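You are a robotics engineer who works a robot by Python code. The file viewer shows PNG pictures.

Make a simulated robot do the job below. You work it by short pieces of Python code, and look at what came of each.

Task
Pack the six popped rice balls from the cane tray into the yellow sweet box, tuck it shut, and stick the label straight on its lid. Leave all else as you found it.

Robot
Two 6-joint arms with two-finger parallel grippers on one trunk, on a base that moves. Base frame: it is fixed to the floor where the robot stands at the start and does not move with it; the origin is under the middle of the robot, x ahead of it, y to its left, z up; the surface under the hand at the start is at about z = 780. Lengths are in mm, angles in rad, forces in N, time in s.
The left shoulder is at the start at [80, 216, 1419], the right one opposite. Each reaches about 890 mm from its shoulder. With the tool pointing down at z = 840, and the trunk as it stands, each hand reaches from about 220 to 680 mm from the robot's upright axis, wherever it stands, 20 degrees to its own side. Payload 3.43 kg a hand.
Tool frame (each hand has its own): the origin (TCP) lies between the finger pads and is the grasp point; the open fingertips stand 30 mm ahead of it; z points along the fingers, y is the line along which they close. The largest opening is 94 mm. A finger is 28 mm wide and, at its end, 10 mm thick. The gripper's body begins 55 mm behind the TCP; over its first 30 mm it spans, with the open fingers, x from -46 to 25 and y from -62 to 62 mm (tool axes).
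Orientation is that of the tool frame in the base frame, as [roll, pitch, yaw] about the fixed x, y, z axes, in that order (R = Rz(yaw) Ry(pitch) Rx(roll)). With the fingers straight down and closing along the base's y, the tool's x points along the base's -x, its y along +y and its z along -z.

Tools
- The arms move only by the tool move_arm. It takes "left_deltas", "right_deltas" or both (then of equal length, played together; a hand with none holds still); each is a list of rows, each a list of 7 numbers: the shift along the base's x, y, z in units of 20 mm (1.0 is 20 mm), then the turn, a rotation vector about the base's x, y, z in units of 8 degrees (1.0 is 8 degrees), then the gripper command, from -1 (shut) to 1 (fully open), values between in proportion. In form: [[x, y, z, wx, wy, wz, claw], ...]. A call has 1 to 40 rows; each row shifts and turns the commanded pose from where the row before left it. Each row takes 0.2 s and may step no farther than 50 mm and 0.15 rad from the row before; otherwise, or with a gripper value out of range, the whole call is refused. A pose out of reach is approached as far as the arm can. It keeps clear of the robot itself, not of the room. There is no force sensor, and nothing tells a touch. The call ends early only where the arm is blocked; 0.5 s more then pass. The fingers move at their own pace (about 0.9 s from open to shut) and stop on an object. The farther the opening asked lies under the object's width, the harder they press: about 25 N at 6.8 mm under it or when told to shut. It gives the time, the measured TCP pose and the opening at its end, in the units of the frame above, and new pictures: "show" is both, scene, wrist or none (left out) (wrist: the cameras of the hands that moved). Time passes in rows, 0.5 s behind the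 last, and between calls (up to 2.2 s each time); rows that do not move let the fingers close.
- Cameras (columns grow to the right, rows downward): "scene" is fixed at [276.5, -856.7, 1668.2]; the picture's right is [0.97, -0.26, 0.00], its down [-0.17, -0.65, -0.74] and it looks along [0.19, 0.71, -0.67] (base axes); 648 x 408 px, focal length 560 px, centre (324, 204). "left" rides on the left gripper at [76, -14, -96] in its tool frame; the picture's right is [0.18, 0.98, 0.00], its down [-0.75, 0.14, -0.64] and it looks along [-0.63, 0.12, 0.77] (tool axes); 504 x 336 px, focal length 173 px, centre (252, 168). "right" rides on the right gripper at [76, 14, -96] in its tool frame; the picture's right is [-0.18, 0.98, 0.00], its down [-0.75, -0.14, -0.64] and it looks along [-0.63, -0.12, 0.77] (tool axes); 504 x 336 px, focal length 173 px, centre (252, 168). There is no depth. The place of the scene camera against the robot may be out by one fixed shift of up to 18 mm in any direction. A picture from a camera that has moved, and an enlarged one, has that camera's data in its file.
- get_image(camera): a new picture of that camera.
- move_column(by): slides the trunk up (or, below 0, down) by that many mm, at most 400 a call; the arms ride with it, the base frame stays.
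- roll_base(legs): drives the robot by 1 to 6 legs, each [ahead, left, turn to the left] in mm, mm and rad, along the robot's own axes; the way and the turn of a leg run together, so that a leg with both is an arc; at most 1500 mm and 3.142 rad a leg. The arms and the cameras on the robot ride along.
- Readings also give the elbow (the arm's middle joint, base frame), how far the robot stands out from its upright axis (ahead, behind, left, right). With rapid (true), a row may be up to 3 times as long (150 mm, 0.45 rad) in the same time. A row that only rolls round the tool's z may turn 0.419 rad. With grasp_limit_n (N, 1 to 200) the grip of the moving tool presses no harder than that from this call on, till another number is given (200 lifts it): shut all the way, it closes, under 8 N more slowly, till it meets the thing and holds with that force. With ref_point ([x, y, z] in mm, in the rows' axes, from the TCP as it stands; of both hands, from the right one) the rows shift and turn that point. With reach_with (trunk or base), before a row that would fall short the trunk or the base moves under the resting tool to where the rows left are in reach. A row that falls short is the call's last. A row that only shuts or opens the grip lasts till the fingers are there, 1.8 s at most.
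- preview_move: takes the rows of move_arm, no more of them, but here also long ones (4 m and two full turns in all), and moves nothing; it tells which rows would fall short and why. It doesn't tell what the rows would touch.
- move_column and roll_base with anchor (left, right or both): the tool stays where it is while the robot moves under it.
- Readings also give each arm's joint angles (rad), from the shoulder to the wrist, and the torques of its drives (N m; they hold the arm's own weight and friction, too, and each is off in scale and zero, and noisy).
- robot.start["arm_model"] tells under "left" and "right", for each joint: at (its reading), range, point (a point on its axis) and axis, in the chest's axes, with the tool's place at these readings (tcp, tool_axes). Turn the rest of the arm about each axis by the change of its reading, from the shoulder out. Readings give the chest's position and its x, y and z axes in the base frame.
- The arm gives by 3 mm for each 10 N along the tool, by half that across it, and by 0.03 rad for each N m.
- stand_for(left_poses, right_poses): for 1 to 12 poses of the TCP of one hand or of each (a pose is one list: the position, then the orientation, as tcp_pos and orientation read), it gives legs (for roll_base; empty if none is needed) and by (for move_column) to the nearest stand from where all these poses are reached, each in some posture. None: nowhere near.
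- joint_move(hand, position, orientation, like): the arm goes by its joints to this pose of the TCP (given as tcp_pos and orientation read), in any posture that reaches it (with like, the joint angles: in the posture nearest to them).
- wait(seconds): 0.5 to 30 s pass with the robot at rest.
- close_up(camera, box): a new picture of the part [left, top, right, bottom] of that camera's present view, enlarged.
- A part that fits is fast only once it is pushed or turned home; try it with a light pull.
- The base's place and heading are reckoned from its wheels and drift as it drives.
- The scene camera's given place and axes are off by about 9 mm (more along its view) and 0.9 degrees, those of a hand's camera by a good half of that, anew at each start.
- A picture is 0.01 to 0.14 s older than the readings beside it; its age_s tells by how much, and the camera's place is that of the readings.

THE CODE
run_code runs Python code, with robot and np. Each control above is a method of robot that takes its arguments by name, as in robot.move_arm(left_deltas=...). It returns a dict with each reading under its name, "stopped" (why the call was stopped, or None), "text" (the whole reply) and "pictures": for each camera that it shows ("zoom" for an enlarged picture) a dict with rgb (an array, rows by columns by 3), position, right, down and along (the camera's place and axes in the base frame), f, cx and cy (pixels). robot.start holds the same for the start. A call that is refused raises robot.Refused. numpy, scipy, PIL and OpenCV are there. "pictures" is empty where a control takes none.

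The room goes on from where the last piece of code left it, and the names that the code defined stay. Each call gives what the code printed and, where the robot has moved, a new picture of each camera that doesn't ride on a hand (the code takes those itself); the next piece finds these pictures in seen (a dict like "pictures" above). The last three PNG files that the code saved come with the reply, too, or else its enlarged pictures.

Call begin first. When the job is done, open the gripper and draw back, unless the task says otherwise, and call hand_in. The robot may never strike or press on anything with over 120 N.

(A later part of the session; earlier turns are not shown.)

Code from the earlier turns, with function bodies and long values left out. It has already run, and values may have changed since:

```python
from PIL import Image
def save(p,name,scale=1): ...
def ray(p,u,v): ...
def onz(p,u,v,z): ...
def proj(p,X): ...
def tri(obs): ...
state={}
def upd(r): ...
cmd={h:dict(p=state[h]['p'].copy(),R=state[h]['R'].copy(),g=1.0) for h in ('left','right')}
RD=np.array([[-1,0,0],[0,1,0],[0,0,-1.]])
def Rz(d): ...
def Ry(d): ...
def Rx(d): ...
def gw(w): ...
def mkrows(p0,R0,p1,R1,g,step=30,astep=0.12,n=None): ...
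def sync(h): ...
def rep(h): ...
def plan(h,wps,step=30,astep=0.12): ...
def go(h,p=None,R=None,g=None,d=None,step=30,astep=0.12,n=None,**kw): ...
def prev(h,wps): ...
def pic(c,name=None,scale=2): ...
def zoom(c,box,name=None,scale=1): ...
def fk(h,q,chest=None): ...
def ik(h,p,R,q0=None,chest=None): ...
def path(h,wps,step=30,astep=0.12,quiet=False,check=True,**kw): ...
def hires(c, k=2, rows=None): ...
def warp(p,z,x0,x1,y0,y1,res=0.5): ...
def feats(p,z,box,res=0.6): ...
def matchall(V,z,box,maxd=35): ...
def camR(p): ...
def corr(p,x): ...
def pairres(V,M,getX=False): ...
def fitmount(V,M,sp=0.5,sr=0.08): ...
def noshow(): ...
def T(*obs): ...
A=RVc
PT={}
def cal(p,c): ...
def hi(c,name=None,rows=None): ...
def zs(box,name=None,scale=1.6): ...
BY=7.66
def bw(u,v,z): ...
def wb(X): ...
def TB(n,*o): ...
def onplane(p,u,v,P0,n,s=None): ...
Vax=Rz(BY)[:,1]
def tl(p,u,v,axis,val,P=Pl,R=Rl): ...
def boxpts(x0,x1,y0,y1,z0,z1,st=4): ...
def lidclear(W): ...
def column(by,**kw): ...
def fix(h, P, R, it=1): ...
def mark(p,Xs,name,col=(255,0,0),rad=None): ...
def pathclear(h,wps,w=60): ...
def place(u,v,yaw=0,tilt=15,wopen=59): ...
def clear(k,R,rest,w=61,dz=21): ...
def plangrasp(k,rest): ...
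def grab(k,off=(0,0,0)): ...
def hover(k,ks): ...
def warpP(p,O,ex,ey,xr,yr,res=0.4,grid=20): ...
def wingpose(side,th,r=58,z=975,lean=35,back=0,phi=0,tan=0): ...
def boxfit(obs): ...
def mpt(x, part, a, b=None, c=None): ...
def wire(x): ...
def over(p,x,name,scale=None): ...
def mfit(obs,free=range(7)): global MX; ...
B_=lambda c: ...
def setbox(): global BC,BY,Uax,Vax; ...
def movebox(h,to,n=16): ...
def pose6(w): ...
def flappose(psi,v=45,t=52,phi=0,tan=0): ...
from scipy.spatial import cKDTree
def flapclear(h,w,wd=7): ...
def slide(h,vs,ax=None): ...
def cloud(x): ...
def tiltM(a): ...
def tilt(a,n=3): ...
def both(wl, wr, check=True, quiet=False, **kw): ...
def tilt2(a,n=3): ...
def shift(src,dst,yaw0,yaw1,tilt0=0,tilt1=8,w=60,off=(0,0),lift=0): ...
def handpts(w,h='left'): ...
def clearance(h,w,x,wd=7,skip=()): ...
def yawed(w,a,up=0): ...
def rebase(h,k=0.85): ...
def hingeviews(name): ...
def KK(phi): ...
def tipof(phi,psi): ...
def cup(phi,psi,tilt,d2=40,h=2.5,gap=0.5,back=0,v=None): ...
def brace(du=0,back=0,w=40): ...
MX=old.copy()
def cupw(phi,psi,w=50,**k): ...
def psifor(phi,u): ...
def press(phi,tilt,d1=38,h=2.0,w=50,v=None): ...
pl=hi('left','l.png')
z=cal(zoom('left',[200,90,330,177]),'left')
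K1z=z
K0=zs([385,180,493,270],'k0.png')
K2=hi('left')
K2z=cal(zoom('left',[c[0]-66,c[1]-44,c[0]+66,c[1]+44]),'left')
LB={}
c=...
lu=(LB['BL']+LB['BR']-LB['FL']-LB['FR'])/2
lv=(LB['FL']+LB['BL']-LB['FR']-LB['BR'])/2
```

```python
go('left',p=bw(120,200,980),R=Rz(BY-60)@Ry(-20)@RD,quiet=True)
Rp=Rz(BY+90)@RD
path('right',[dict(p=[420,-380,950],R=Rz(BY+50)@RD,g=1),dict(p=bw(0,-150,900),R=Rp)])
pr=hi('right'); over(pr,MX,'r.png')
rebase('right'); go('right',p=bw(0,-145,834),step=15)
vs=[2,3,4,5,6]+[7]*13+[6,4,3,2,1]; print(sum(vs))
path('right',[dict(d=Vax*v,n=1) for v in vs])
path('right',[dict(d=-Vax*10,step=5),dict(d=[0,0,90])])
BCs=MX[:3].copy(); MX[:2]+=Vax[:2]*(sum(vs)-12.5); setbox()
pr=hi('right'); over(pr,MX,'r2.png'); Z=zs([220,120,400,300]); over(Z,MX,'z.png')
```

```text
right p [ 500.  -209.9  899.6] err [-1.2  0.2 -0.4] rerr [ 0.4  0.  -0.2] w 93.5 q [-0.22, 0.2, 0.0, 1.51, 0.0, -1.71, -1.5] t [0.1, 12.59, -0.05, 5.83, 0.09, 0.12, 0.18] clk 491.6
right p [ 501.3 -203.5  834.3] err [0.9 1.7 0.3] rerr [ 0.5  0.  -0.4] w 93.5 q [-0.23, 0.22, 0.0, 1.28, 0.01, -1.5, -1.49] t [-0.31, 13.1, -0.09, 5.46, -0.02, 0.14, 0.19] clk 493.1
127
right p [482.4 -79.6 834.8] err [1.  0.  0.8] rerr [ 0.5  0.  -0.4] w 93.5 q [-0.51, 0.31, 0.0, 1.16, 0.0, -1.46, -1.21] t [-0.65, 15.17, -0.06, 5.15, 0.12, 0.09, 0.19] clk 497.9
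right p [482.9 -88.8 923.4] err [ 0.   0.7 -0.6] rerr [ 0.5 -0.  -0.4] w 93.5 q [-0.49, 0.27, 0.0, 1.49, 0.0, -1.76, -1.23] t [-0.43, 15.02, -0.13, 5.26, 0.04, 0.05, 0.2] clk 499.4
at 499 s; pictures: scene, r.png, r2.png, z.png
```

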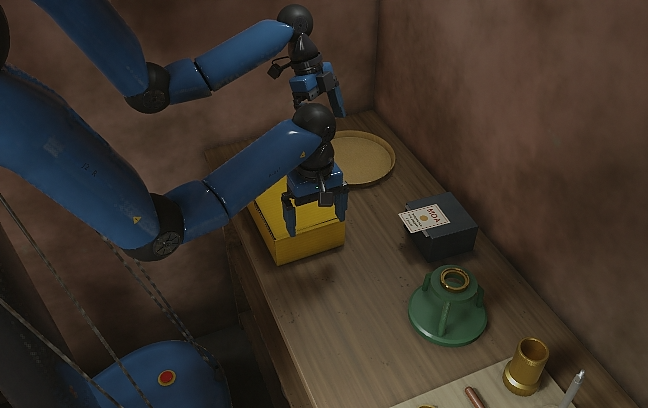

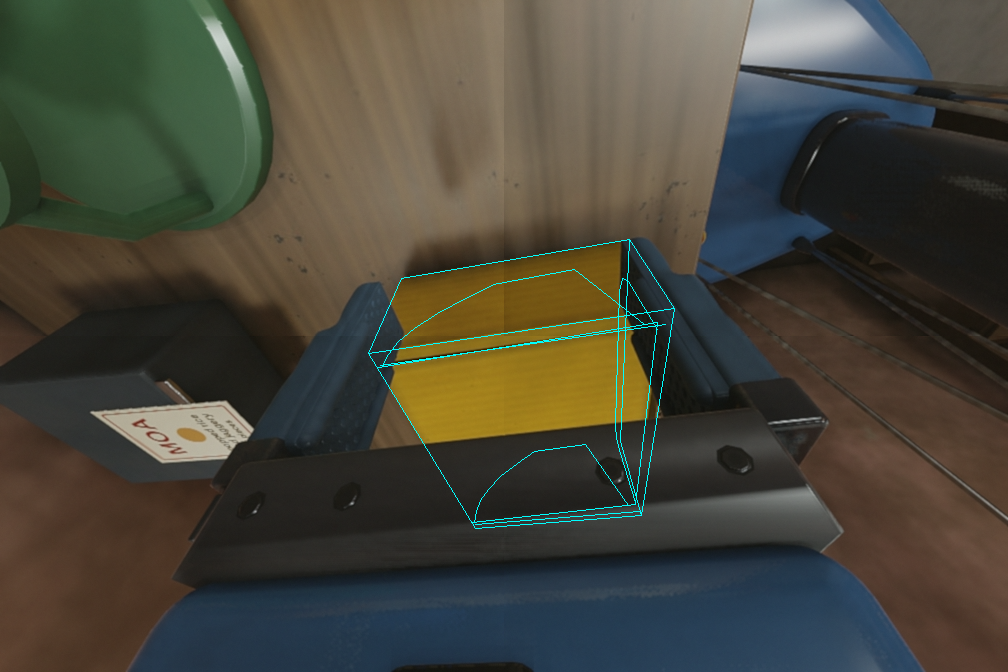

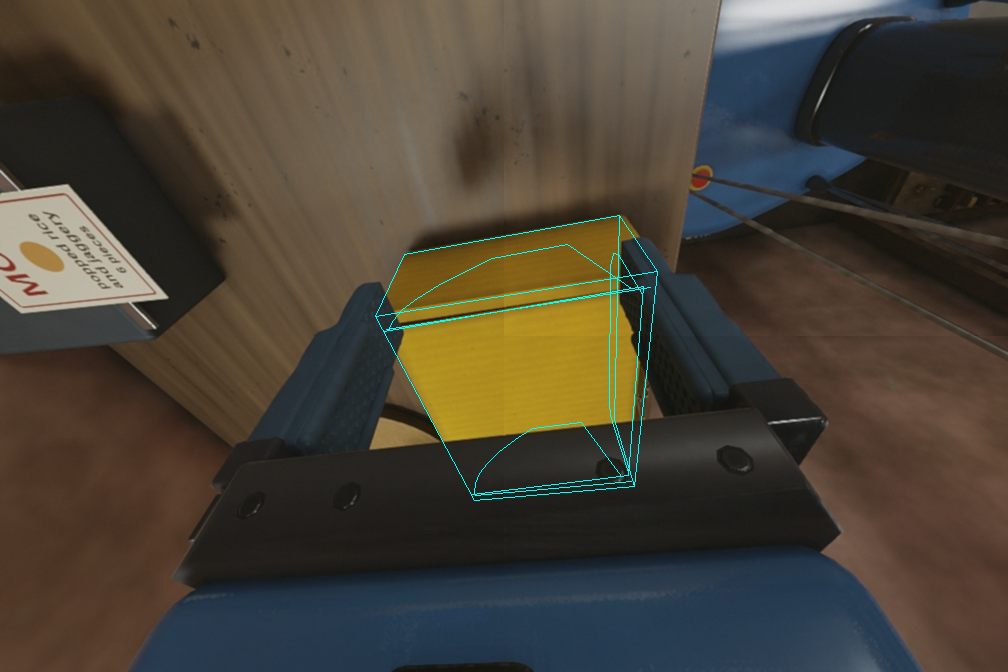

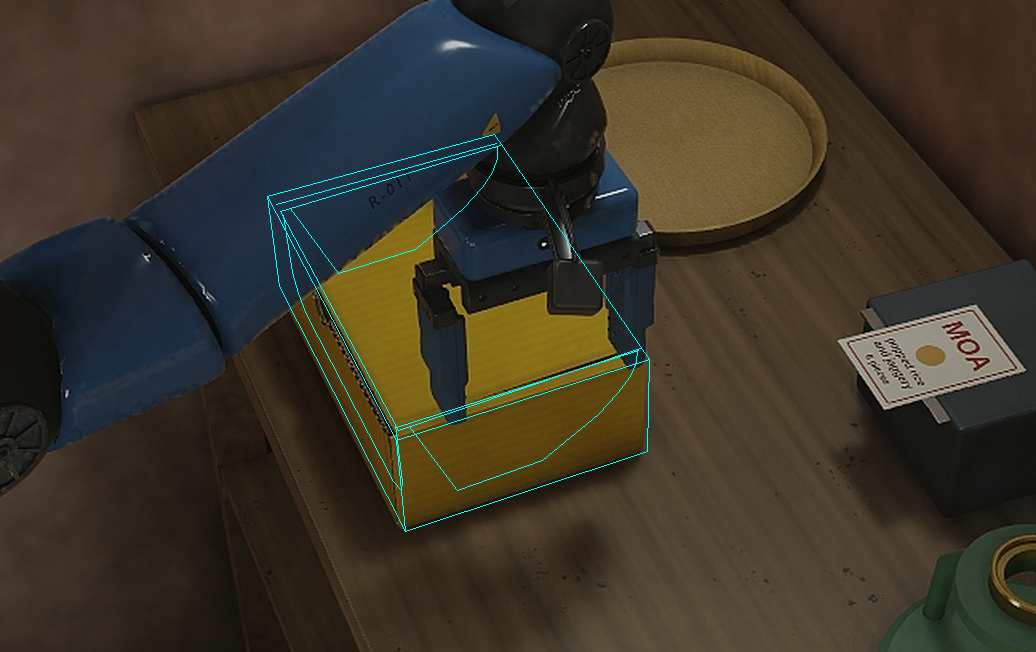

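```python
LY=4.4; LF=(LB['FL']+LB['FR'])/2; LF[2]=855.4; Lu=Rz(LY)[:,0]; Lv=Rz(LY)[:,1]
def labpose(depth,dz=0,w=None):
    d=dict(p=LF+Lu*(depth-30)+[0,0,dz],R=Rz(LY)@Ry(-90)@Rz(90)@RD)
    if w is not None: d['g']=gw(w)
    return d
CL,nl=cloud(MX); kA=cKDTree(CL); F,Bd=handpts(20,'right'); H=np.vstack([F,Bd])
gc=T((A[3],486,229),(A[4],470,50),(A[5],531,128))[0]; print('green ring centre',gc)
for ch in (1447,1380,1330,1280):
  for dep,dz in ((20,0),(-25,0),(-25,70)):
    w=labpose(dep,dz); q,e=ik('right',w['p'],w['R'],q0=[-0.4,0.2,0,1.0,-2.5,-0.7,1.0],chest=[0,-88,ch]); q2,e2=ik('right',w['p'],w['R'],q0=[-0.4,0.2,0,1.0,0.6,0.7,-2.0],chest=[0,-88,ch]); W=H@w['R'].T+w['p']
    print(ch,dep,dz,np.round(q,2).tolist(),round(e,1),np.round(q2,2).tolist(),round(e2,1),'box',round(kA.query(W)[0].min()),'green',round(np.linalg.norm(W[:,:2]-gc[:2],axis=1).min()))
```

```text
green ring centre [ 689.5 -281.3  880.1]
1447 20 0 [-0.46, 0.53, 0.0, 0.22, -2.63, -0.79, 1.23] 32.1 [-0.46, 0.53, 0.0, 0.22, 0.51, 0.79, -1.91] 32.1 box 7 green 124
1447 -25 0 [-0.51, 0.47, 0.0, 0.22, -2.6, -0.91, 1.23] 14.1 [-0.51, 0.47, 0.0, 0.22, 0.54, 0.91, -1.91] 14.0 box 5 green 161
1447 -25 70 [-0.51, 0.21, 0.0, 0.9, -2.33, -0.63, 0.87] 0.0 [-0.51, 0.21, 0.0, 0.9, 0.81, 0.63, -2.27] 0.0 box 27 green 161
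1380 20 0 [-0.47, 0.4, 0.0, 0.59, -2.5, -0.69, 1.04] 0.0 [-0.47, 0.4, 0.0, 0.59, 0.65, 0.69, -2.1] 0.0 box 7 green 124
1380 -25 0 [-0.51, 0.22, 0.0, 0.88, -2.35, -0.64, 0.88] 0.0 [-0.51, 0.22, 0.0, 0.88, 0.79, 0.64, -2.26] 0.0 box 5 green 161
1380 -25 70 [-0.51, 0.1, 0.0, 1.27, -1.97, -0.48, 0.44] 0.0 [-0.51, 0.1, 0.0, 1.27, 1.18, 0.48, -2.7] 0.0 box 27 green 161
1330 20 0 [-0.47, 0.26, 0.0, 0.99, -2.22, -0.5, 0.71] 0.0 [-0.47, 0.26, 0.0, 0.99, 0.92, 0.5, -2.43] 0.0 box 7 green 124
1330 -25 0 [-0.51, 0.13, 0.0, 1.18, -2.09, -0.51, 0.58] 0.0 [-0.51, 0.13, 0.0, 1.18, 1.06, 0.51, -2.57] 0.0 box 5 green 161
1330 -25 70 [-0.51, 0.07, 0.0, 1.47, -1.63, -0.44, 0.07] 0.0 [-0.51, 0.07, 0.0, 1.45, 1.44, 0.44, -3.0] 3.6 box 27 green 161
1280 20 0 [-0.47, 0.2, 0.0, 1.24, -1.87, -0.41, 0.33] 0.0 [-0.47, 0.2, 0.0, 1.24, 1.27, 0.41, -2.82] 0.0 box 7 green 124
1280 -25 0 [-0.51, 0.08, 0.0, 1.4, -1.77, -0.45, 0.22] 0.0 [-0.51, 0.08, 0.0, 1.4, 1.37, 0.45, -2.92] 0.0 box 5 green 161
1280 -25 70 [-0.51, 0.06, 0.0, 1.64, -1.3, -0.46, -0.3] 0.0 [-0.51, 0.07, 0.0, 1.55, 1.43, 0.42, -3.0] 21.8 box 27 green 161
at 499 s; pictures: none, as the robot has not moved
```

```python
go('left',p=[520,260,960],R=Rz(-40)@Ry(-35)@RD,quiet=True)
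go('right',p=[570,-115,935],R=Rz(LY)@Ry(-45)@Rz(90)@RD,g=gw(22))
column(-95,anchor='both')
w=labpose(-30,75,22); go('right',**w)
go('right',**labpose(-30,30),step=15,quiet=True); rebase('right'); cmd['right']['R']=state['right']['R'].copy()
go('right',**labpose(-30,0),step=10)
go('right',**labpose(-8,0),step=10)
pr=hi('right','r.png'); Z=zs([360,180,468,260],'z.png')
z=cal(zoom('right',[205,95,295,155]),'right'); save(z,'rz.png',2)
```

```text
right p [ 568.7 -115.   936.7] err [-1.3  0.   1.7] rerr [0.2 0.2 0.1] w 22.2 q [-0.48, 0.08, 0.0, 1.59, -0.34, -0.96, -1.08] t [-0.51, 11.16, -0.14, 6.42, -0.47, 0.85, 0.21] clk 502.9
chest [1.7, -86.8, 1349.5] None [519.8 260.6 959.6] [ 568.7 -114.7  936.6]
right p [ 609.5 -101.4  929.7] err [ 0.5  0.3 -0.7] rerr [ 0.4 -0.3  0.3] w 22.2 q [-0.52, 0.06, 0.0, 1.43, -1.75, -0.44, 0.2] t [-0.13, 11.06, -0.14, 6.58, -0.48, -0.25, 0.1] clk 507.1
right p [ 609.6 -101.3  854.3] err [ 0.6  0.4 -1.1] rerr [-0.2 -0.1 -0.2] w 22.2 q [-0.53, 0.14, 0.0, 1.09, -2.18, -0.56, 0.69] t [0.07, 12.69, -0.1, 5.87, -0.53, -0.68, 0.13] clk 509.2
right p [630.9 -99.8 852.9] err [ 0.   0.3 -2.5] rerr [-0.2 -0.1 -0.2] w 22.2 q [-0.5, 0.2, 0.0, 1.0, -2.24, -0.56, 0.74] t [0.11, 13.5, -0.08, 5.83, -0.43, -0.74, 0.1] clk 510.2
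at 510 s; pictures: scene, r.png, z.png, rz.png
```

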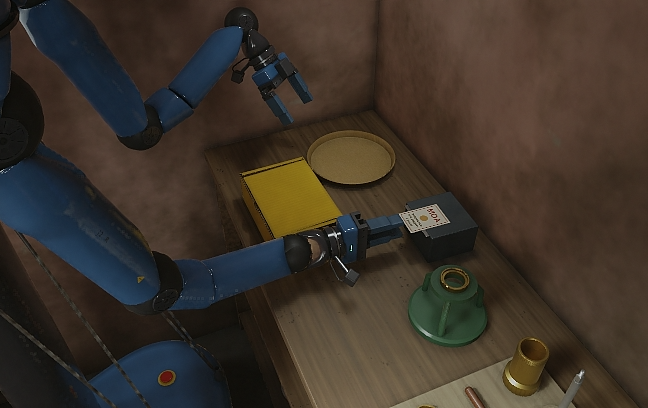

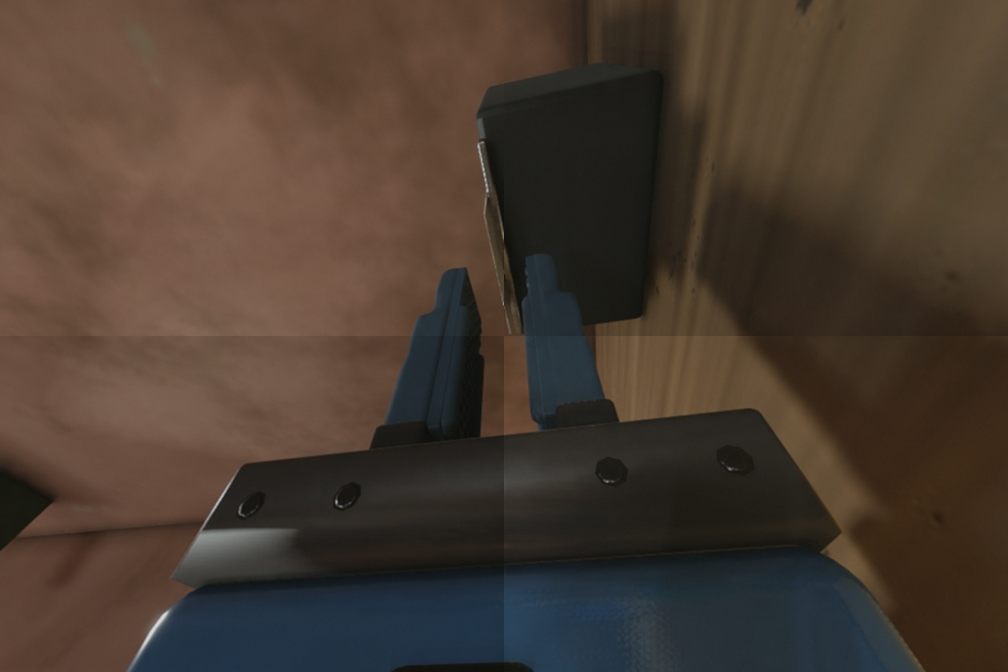

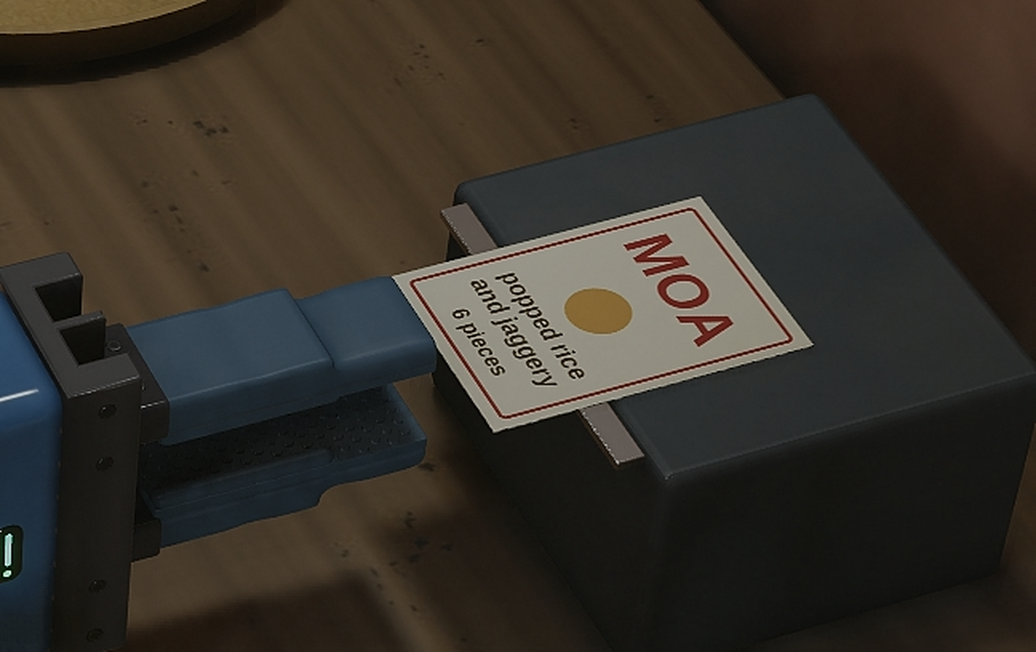

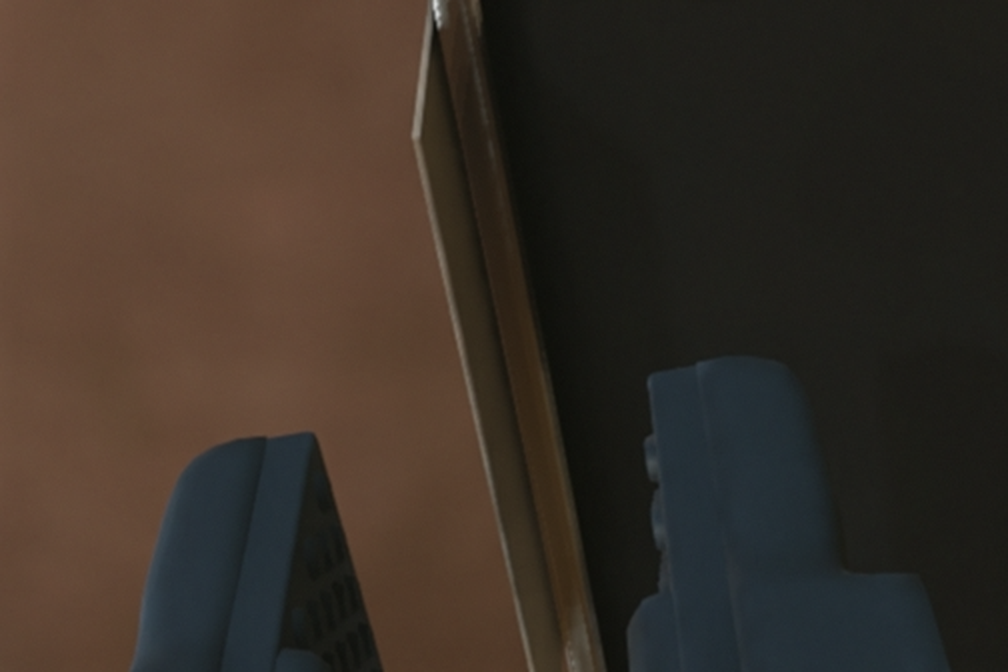

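```python
Pr,Rr=state['right']['p'],state['right']['R']
print([tl(z,*uv,2,38,Pr,Rr) for uv in [(415,137),(470,400),(526,668)]],[tl(z,*uv,2,30,Pr,Rr) for uv in [(313,433),(651,376)]],state['right']['w'])
print(Rr.T@(LB['FR']-Pr),Rr.T@(LB['FL']-Pr))
```

```text
[array([30.1, -2.1, 38. ]), array([10. , -2.4, 38. ]), array([-15. ,  -2.8,  38. ])] [array([ 13.6, -12.9,  30. ]), array([13.5, 11.4, 30. ])] 22.2
[29.9 -2.4 38. ] [-29.7  -2.4  38. ]
at 510 s; pictures: none, as the robot has not moved
```

```python
go('right',**labpose(-8,2.2),n=2,quiet=True)
go('right',**labpose(20,2.2),step=7)
go('right',g=gw(10),n=3)
z=cal(zoom('right',[205,95,295,155]),'right'); save(z,'rz.png',2); Pr,Rr=state['right']['p'],state['right']['R']
Z=zs([360,180,468,260],'z.png')
```

```text
right p [659.5 -97.3 856.8] err [ 0.7  0.6 -0.8] rerr [-0.2 -0.1 -0.2] w 22.2 q [-0.48, 0.29, 0.0, 0.88, -2.31, -0.56, 0.82] t [-0.57, 14.67, -0.16, 5.87, -0.37, -0.77, 0.11] clk 512.2
right p [659.6 -97.2 856.6] err [ 0.8  0.7 -1. ] rerr [-0.2 -0.  -0.2] w 9.9 q [-0.48, 0.29, 0.0, 0.88, -2.31, -0.56, 0.82] t [-0.37, 14.82, -0.11, 5.67, -0.48, -0.9, 0.15] clk 513.4
at 513 s; pictures: scene, rz.png, z.png
```

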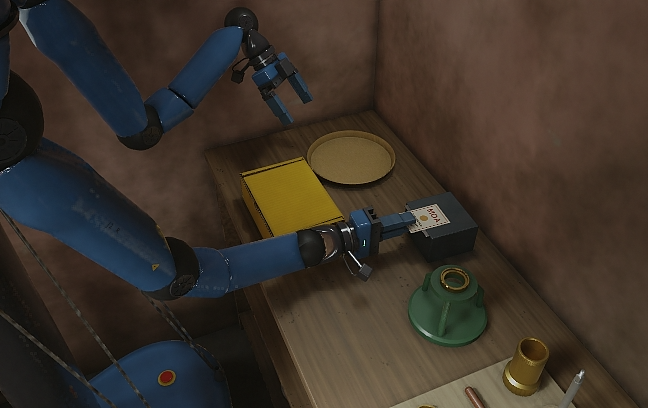

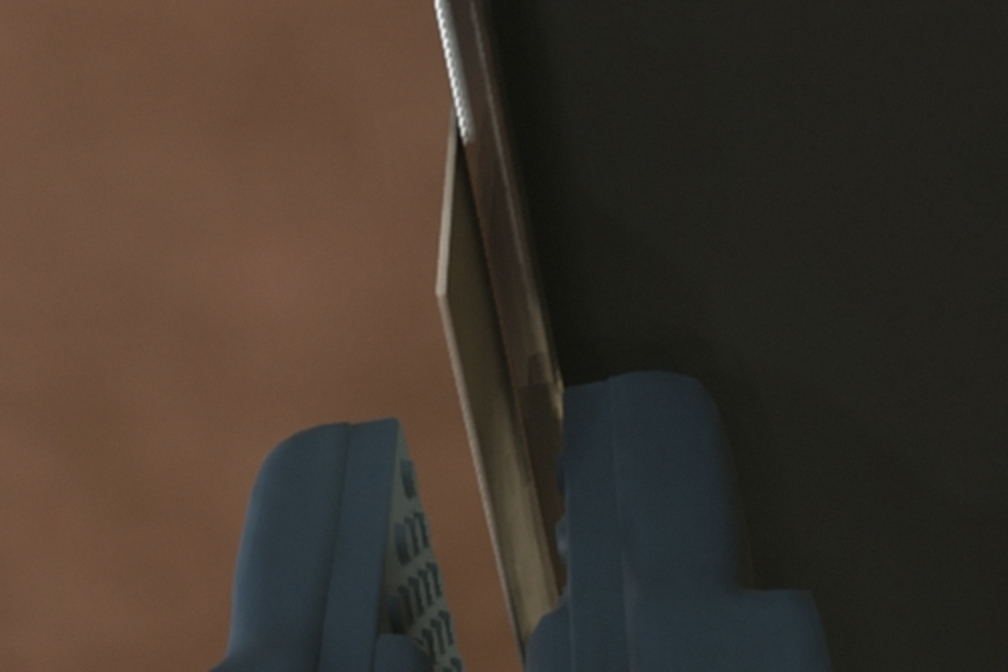

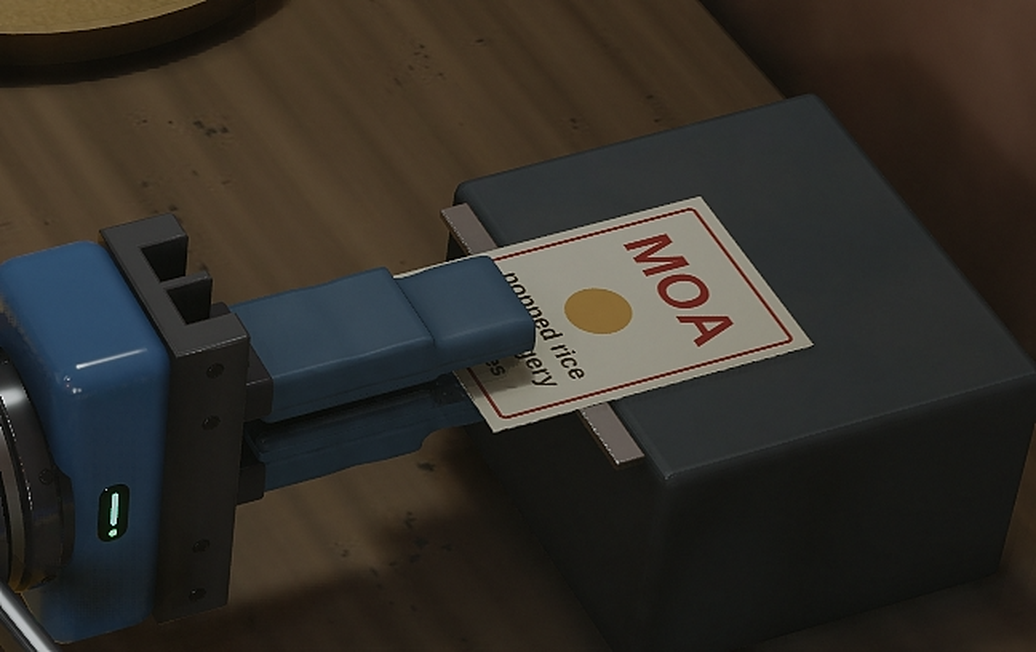

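```python
go('right',g=-1,n=1,grasp_limit_n=20); go('right',n=3)
Za_=zs([360,180,490,270])
path('right',[dict(d=-Lu*6+[0,0,1.5],n=4),dict(n=2)])
Zb_=zs([360,180,490,270])
Image.fromarray(np.vstack([Za_['rgb'],Zb_['rgb']])).resize((972,1224),Image.LANCZOS).save('c.png')
z=cal(zoom('right',[190,60,340,160]),'right'); save(z,'rz.png',2)
```

```text
right p [658.2 -96.3 856.9] err [-0.6  1.6 -0.7] rerr [-0.2 -0.  -0.2] w 0.0 q [-0.48, 0.29, 0.0, 0.88, -2.31, -0.56, 0.82] t [-0.22, 15.43, -0.12, 5.48, -0.59, -0.97, 0.18] clk 514.2
right p [658.2 -96.3 856.8] err [-0.6  1.6 -0.8] rerr [-0.2 -0.  -0.2] w 0.0 q [-0.48, 0.29, 0.0, 0.88, -2.31, -0.56, 0.82] t [-0.21, 14.92, -0.14, 5.62, -0.49, -0.89, 0.15] clk 514.9
right p [653.1 -98.  859.5] err [0.3 0.4 0.4] rerr [-0.2 -0.  -0.2] w 0.0 q [-0.48, 0.27, 0.0, 0.92, -2.28, -0.55, 0.79] t [0.06, 15.16, -0.1, 5.45, -0.59, -0.88, 0.21] clk 516.2
at 516 s; pictures: scene, c.png, rz.png
```

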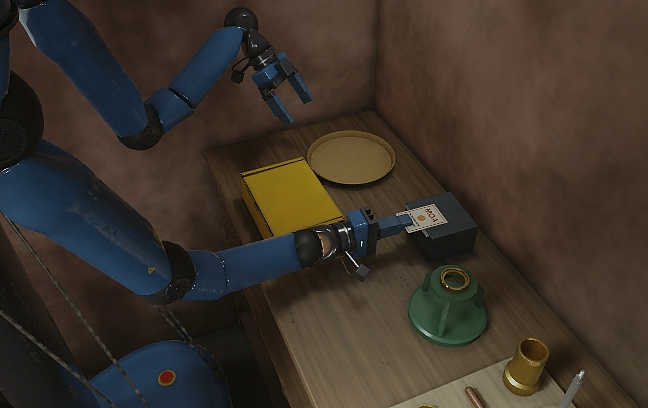

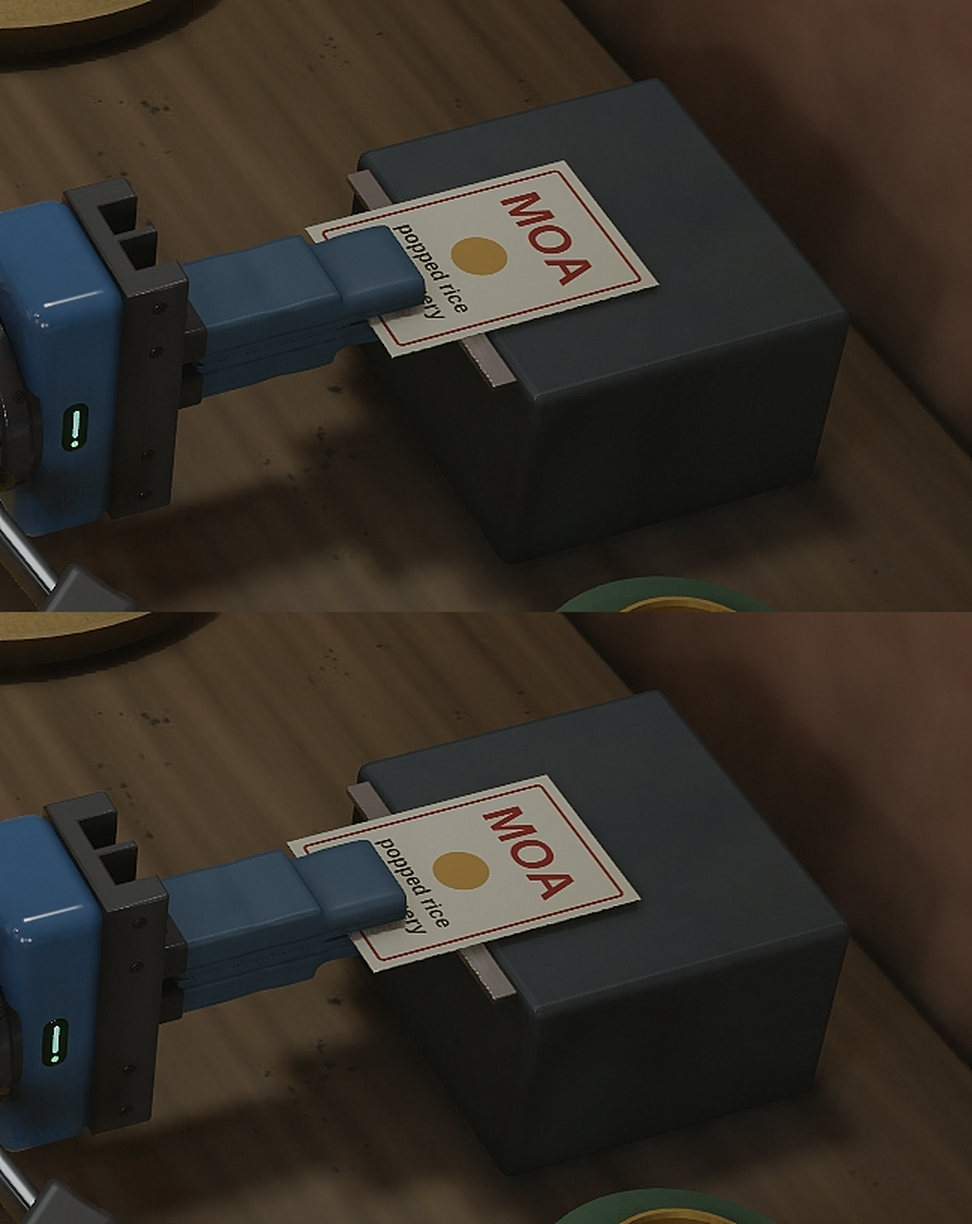

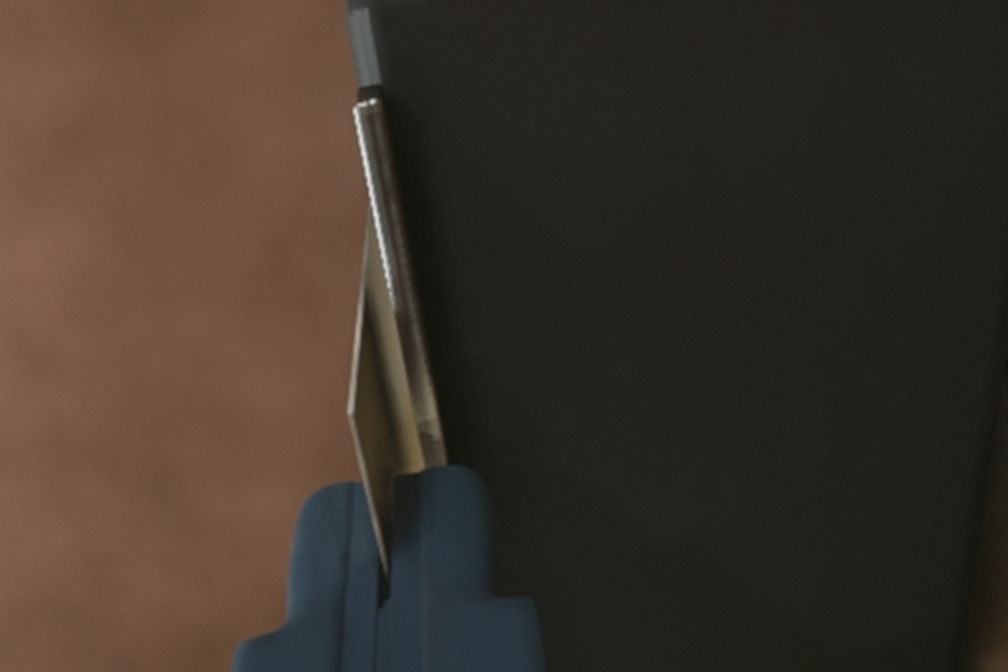

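```python
path('right',[dict(d=-Lu*10+[0,0,10],step=5),dict(d=-Lu*20+[0,0,75],step=15),dict(n=3)])
pr=hi('right','r.png'); Z=zs([350,150,480,250],'z.png')
```

```text
right p [622.7 -99.8 943.8] err [-0.2  0.9 -0.3] rerr [-0.2 -0.  -0.2] w 0.0 q [-0.51, 0.09, 0.0, 1.44, -1.66, -0.44, 0.09] t [-0.18, 12.5, -0.09, 6.17, -0.69, -0.11, 0.18] clk 518.7
at 519 s; pictures: scene, r.png, z.png
```

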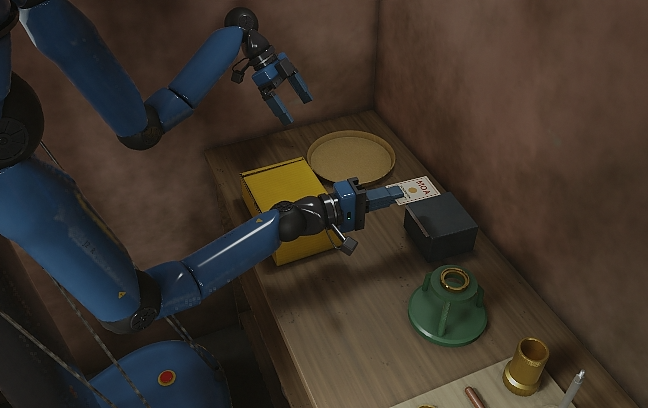

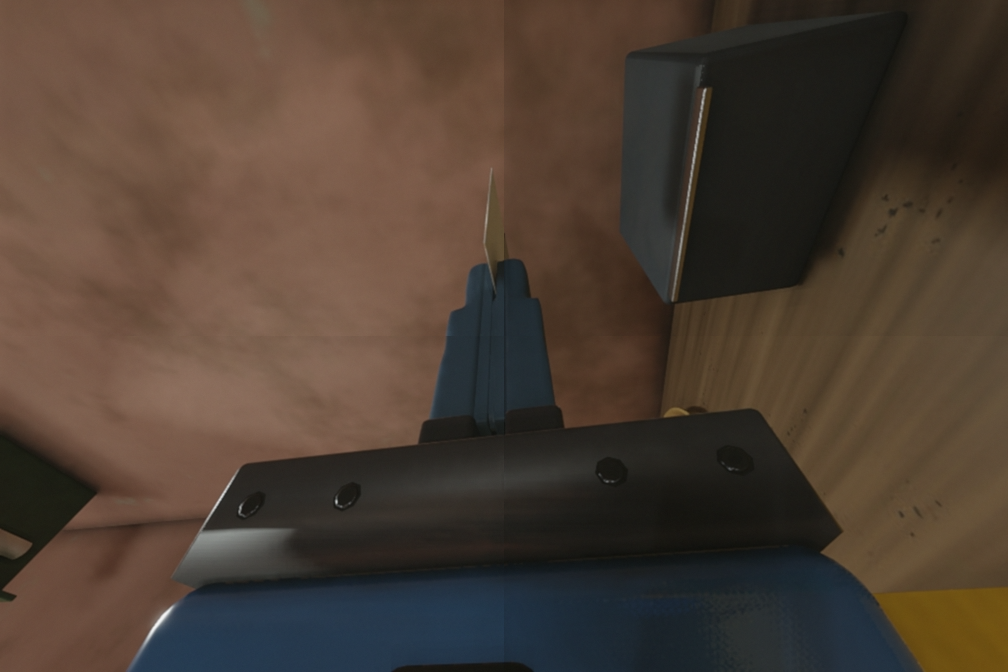

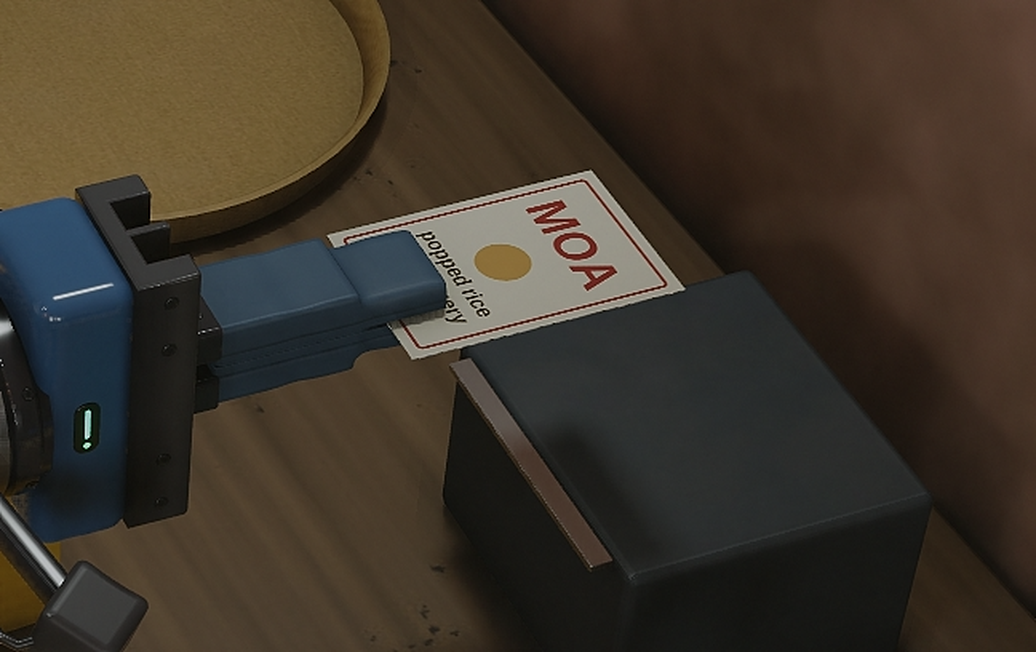

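```python
Rp=Rz(BY-90)@RD
path('left',[dict(p=bw(0,190,915),R=Rz(BY-80)@Ry(-12)@RD,g=1),dict(p=bw(0,160,880),R=Rp)])
pl=hi('left'); over(pl,MX,'l.png')
rebase('left'); go('left',p=bw(0,145,834),step=15)
vs=[2,3,4,5,6]+[7]*13+[6,4,3,2,1]
path('left',[dict(d=-Vax*v,n=1) for v in vs])
path('left',[dict(d=Vax*12,step=5),dict(d=[0,0,55])])
MX[:2]-=Vax[:2]*(sum(vs)-12.5); setbox()
go('left',p=bw(20,60,945),R=Rz(BY-80)@Ry(-15)@RD)
pl=hi('left'); over(pl,MX,'l2.png')
```

```text
NOT MOVED: left hand would fall short: row 4, 5, 6 (row 4: joint 5 at its end (1 is at the shoulder); short by 4.0 mm and 0.035 rad; another posture of the arm reaches the last pose; with reach_with the robot looks for a place from which the rows are in reach)
Traceback (most recent call last):
  File "code110", line 3, in <module>
    path('left',[dict(p=bw(0,190,915),R=Rz(BY-80)@Ry(-12)@RD,g=1),dict(p=bw(0,160,880),R=Rp)])
    ~~~~^^^^^^^^^^^^^^^^^^^^^^^^^^^^^^^^^^^^^^^^^^^^^^^^^^^^^^^^^^^^^^^^^^^^^^^^^^^^^^^^^^^^^^
  File "code8", line 9, in path
    print('NOT MOVED:',t); raise RuntimeError('unreachable')
                           ^^^^^^^^^^^^^^^^^^^^^^^^^^^^^^^^^
RuntimeError: unreachable
at 519 s; pictures: scene
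```

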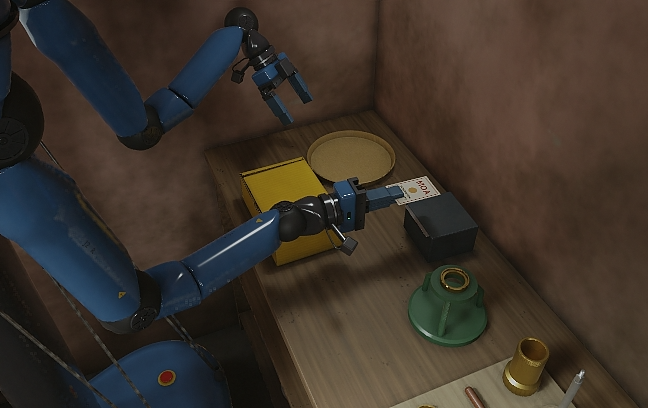

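```python
column(60,anchor='both')
path('left',[dict(p=bw(0,190,915),R=Rz(BY-80)@Ry(-12)@RD,g=1),dict(p=bw(0,160,880),R=Rp)])
pl=hi('left'); over(pl,MX,'l.png')
rebase('left'); go('left',p=bw(0,145,834),step=15)
vs=[2,3,4,5,6]+[7]*13+[6,4,3,2,1]
path('left',[dict(d=-Vax*v,n=1) for v in vs])
path('left',[dict(d=Vax*12,step=5),dict(d=[0,0,55])])
MX[:2]-=Vax[:2]*(sum(vs)-12.5); setbox()
go('left',p=bw(10,110,955),R=Rz(BY-85)@Ry(-15)@RD)
pl=hi('left'); over(pl,MX,'l2.png')
```

```text
chest [2.6, -88.4, 1407.2] None [519.  259.7 958.7] [624.8 -99.5 943.2]
left p [438.5 210.9 879.7] err [ 1.   1.3 -0.3] rerr [0.3 0.  0.2] w 93.8 q [0.22, 0.03, 0.0, 1.78, -0.0, -1.81, -1.64] t [-0.65, 8.45, 1.81, 6.97, -0.04, 0.0, 0.02] clk 522.5
left p [438.3 192.9 834.9] err [-1.4 -1.8  0.9] rerr [0.2 0.  0.2] w 93.8 q [0.18, 0.01, 0.0, 1.66, -0.0, -1.67, -1.6] t [-0.94, 9.12, 1.77, 6.77, -0.08, 0.09, -0.04] clk 523.8
left p [458.6  69.4 835.4] err [-0.2  0.2  1.4] rerr [-0.  -0.2  0.3] w 93.8 q [-0.16, 0.07, 0.0, 1.6, -0.0, -1.66, -1.26] t [-1.71, 9.57, 1.87, 6.8, 0.03, 0.1, 0.01] clk 528.7
left p [455.8  80.8 891.1] err [-1.2 -0.2  2.1] rerr [-0.  -0.2  0.3] w 93.8 q [-0.13, 0.06, 0.0, 1.77, -0.0, -1.83, -1.29] t [-0.95, 10.06, 1.82, 6.61, -0.1, 0.03, -0.03] clk 530.1
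left p [472.2  47.9 956.5] err [ 0.2 -0.5  1.5] rerr [0.1 0.1 0.6] w 93.8 q [-0.08, 0.11, 0.0, 1.91, 0.26, -1.92, -1.15] t [-0.65, 9.87, 1.84, 6.42, 0.23, 0.25, -0.03] clk 531.1
at 531 s; pictures: scene, l.png, l2.png
```

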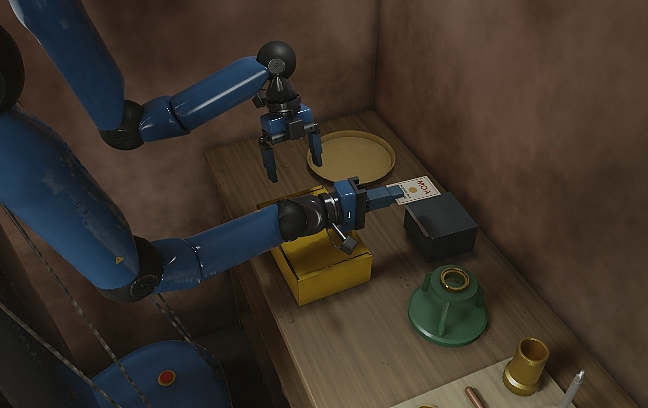

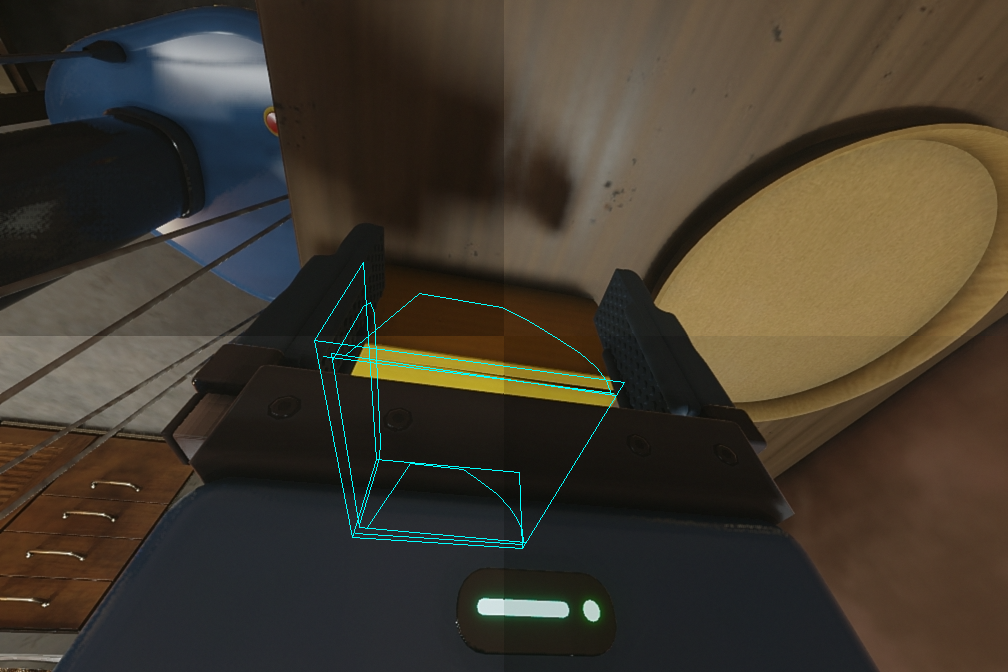

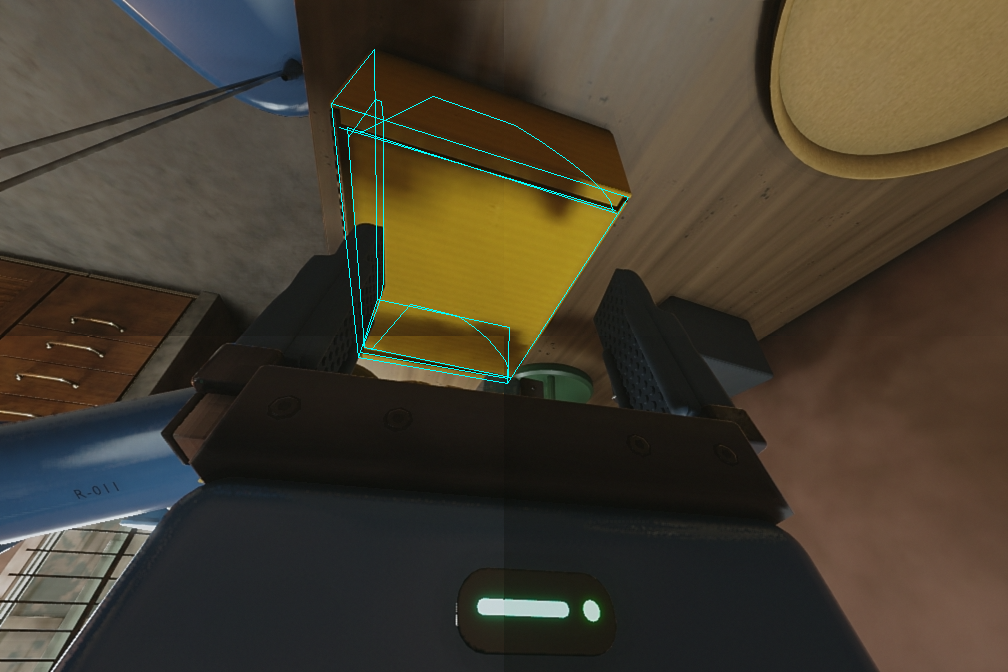

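```python
Z=zs([245,215,385,310])
mfit([(pl,331,103,B_((-78,116.5,858))),(pl,631,196,B_((78.5,116.5,858))),(pl,509,381,B_((78.5,-116.5,858))),(pl,360,356,B_((-78,-116.5,858))),(pl,374,49,B_((-78,116.5,781))),(pl,611,131,B_((78.5,116.5,781)))],free=[0,1,2]); setbox()
def laypose(dz=0,gam=12,back=0,uf=47,v=0,dyaw=0):
    R=Rz(BY+dyaw)@Ry(-90+gam)@Rz(90)@RD
    return dict(p=bw(uf-back,v,857.0+dz)-R[:,2]*100,R=R)
prev('right',[dict(p=[520,-100,950]),laypose(40),laypose(0),laypose(0,back=45)]);
```

```text
cx,cy,yaw,phi,thL,thR,psi [480.  -61.4   9.   91.5  90.   90.   90. ] res [-0.6  0.4  0.3  0.3  0.9  2.2 -1.2  1.  -0.3 -0.6  0.9 -0.1]
8 every row is in reach
at 531 s; pictures: scene, 1165_zoom.png
```

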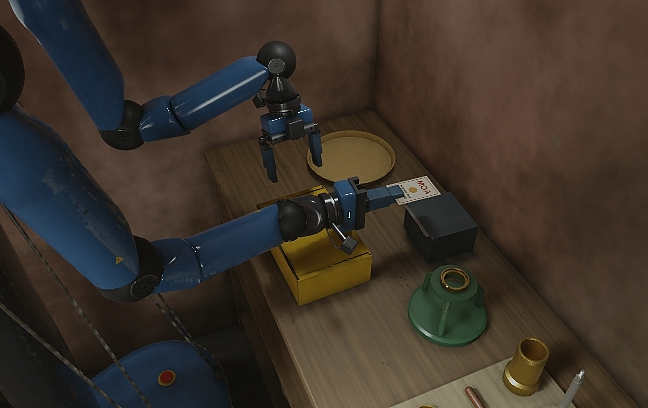

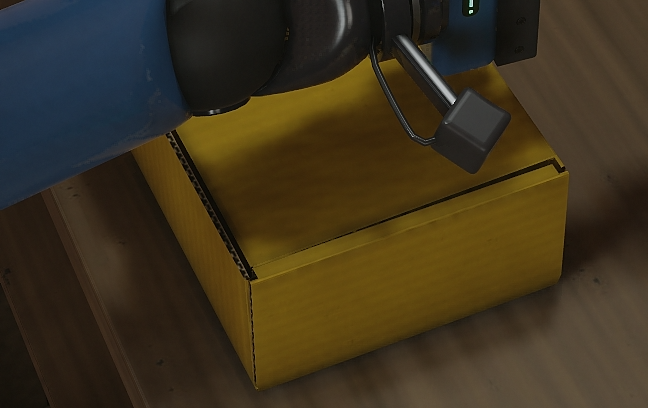

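```python
path('right',[dict(p=[520,-95,950]),laypose(55),laypose(15),dict(n=2)],step=20)
go('left',p=bw(25,55,955),R=Rz(BY-88)@Ry(-12)@RD,g=1)
pl=hi('left','l.png'); Z=zs([245,175,385,300],'z.png')
c=proj(pl,bw(10,0,880))/2; z=cal(zoom('left',[c[0]-105,c[1]-70,c[0]+105,c[1]+70]),'left'); save(z,'lz.png',2)
```

```text
right p [426.3 -68.7 893.5] err [-3.5  0.6  0.7] rerr [ 0.1 -0.3 -0.2] w 0.0 q [-0.94, -0.24, 0.0, 1.57, -1.52, -0.77, 0.14] t [-0.37, 4.53, -0.2, 5.99, -0.82, -0.16, 0.11] clk 534.3
left p [493.5  -3.1 955.6] err [-2.6  0.   0.6] rerr [0.2 0.1 0.4] w 93.8 q [-0.22, 0.21, 0.0, 1.78, 0.2, -1.91, -1.08] t [-0.73, 11.74, 1.83, 6.88, 0.19, 0.25, -0.05] clk 535.3
at 535 s; pictures: scene, l.png, z.png, lz.png
```

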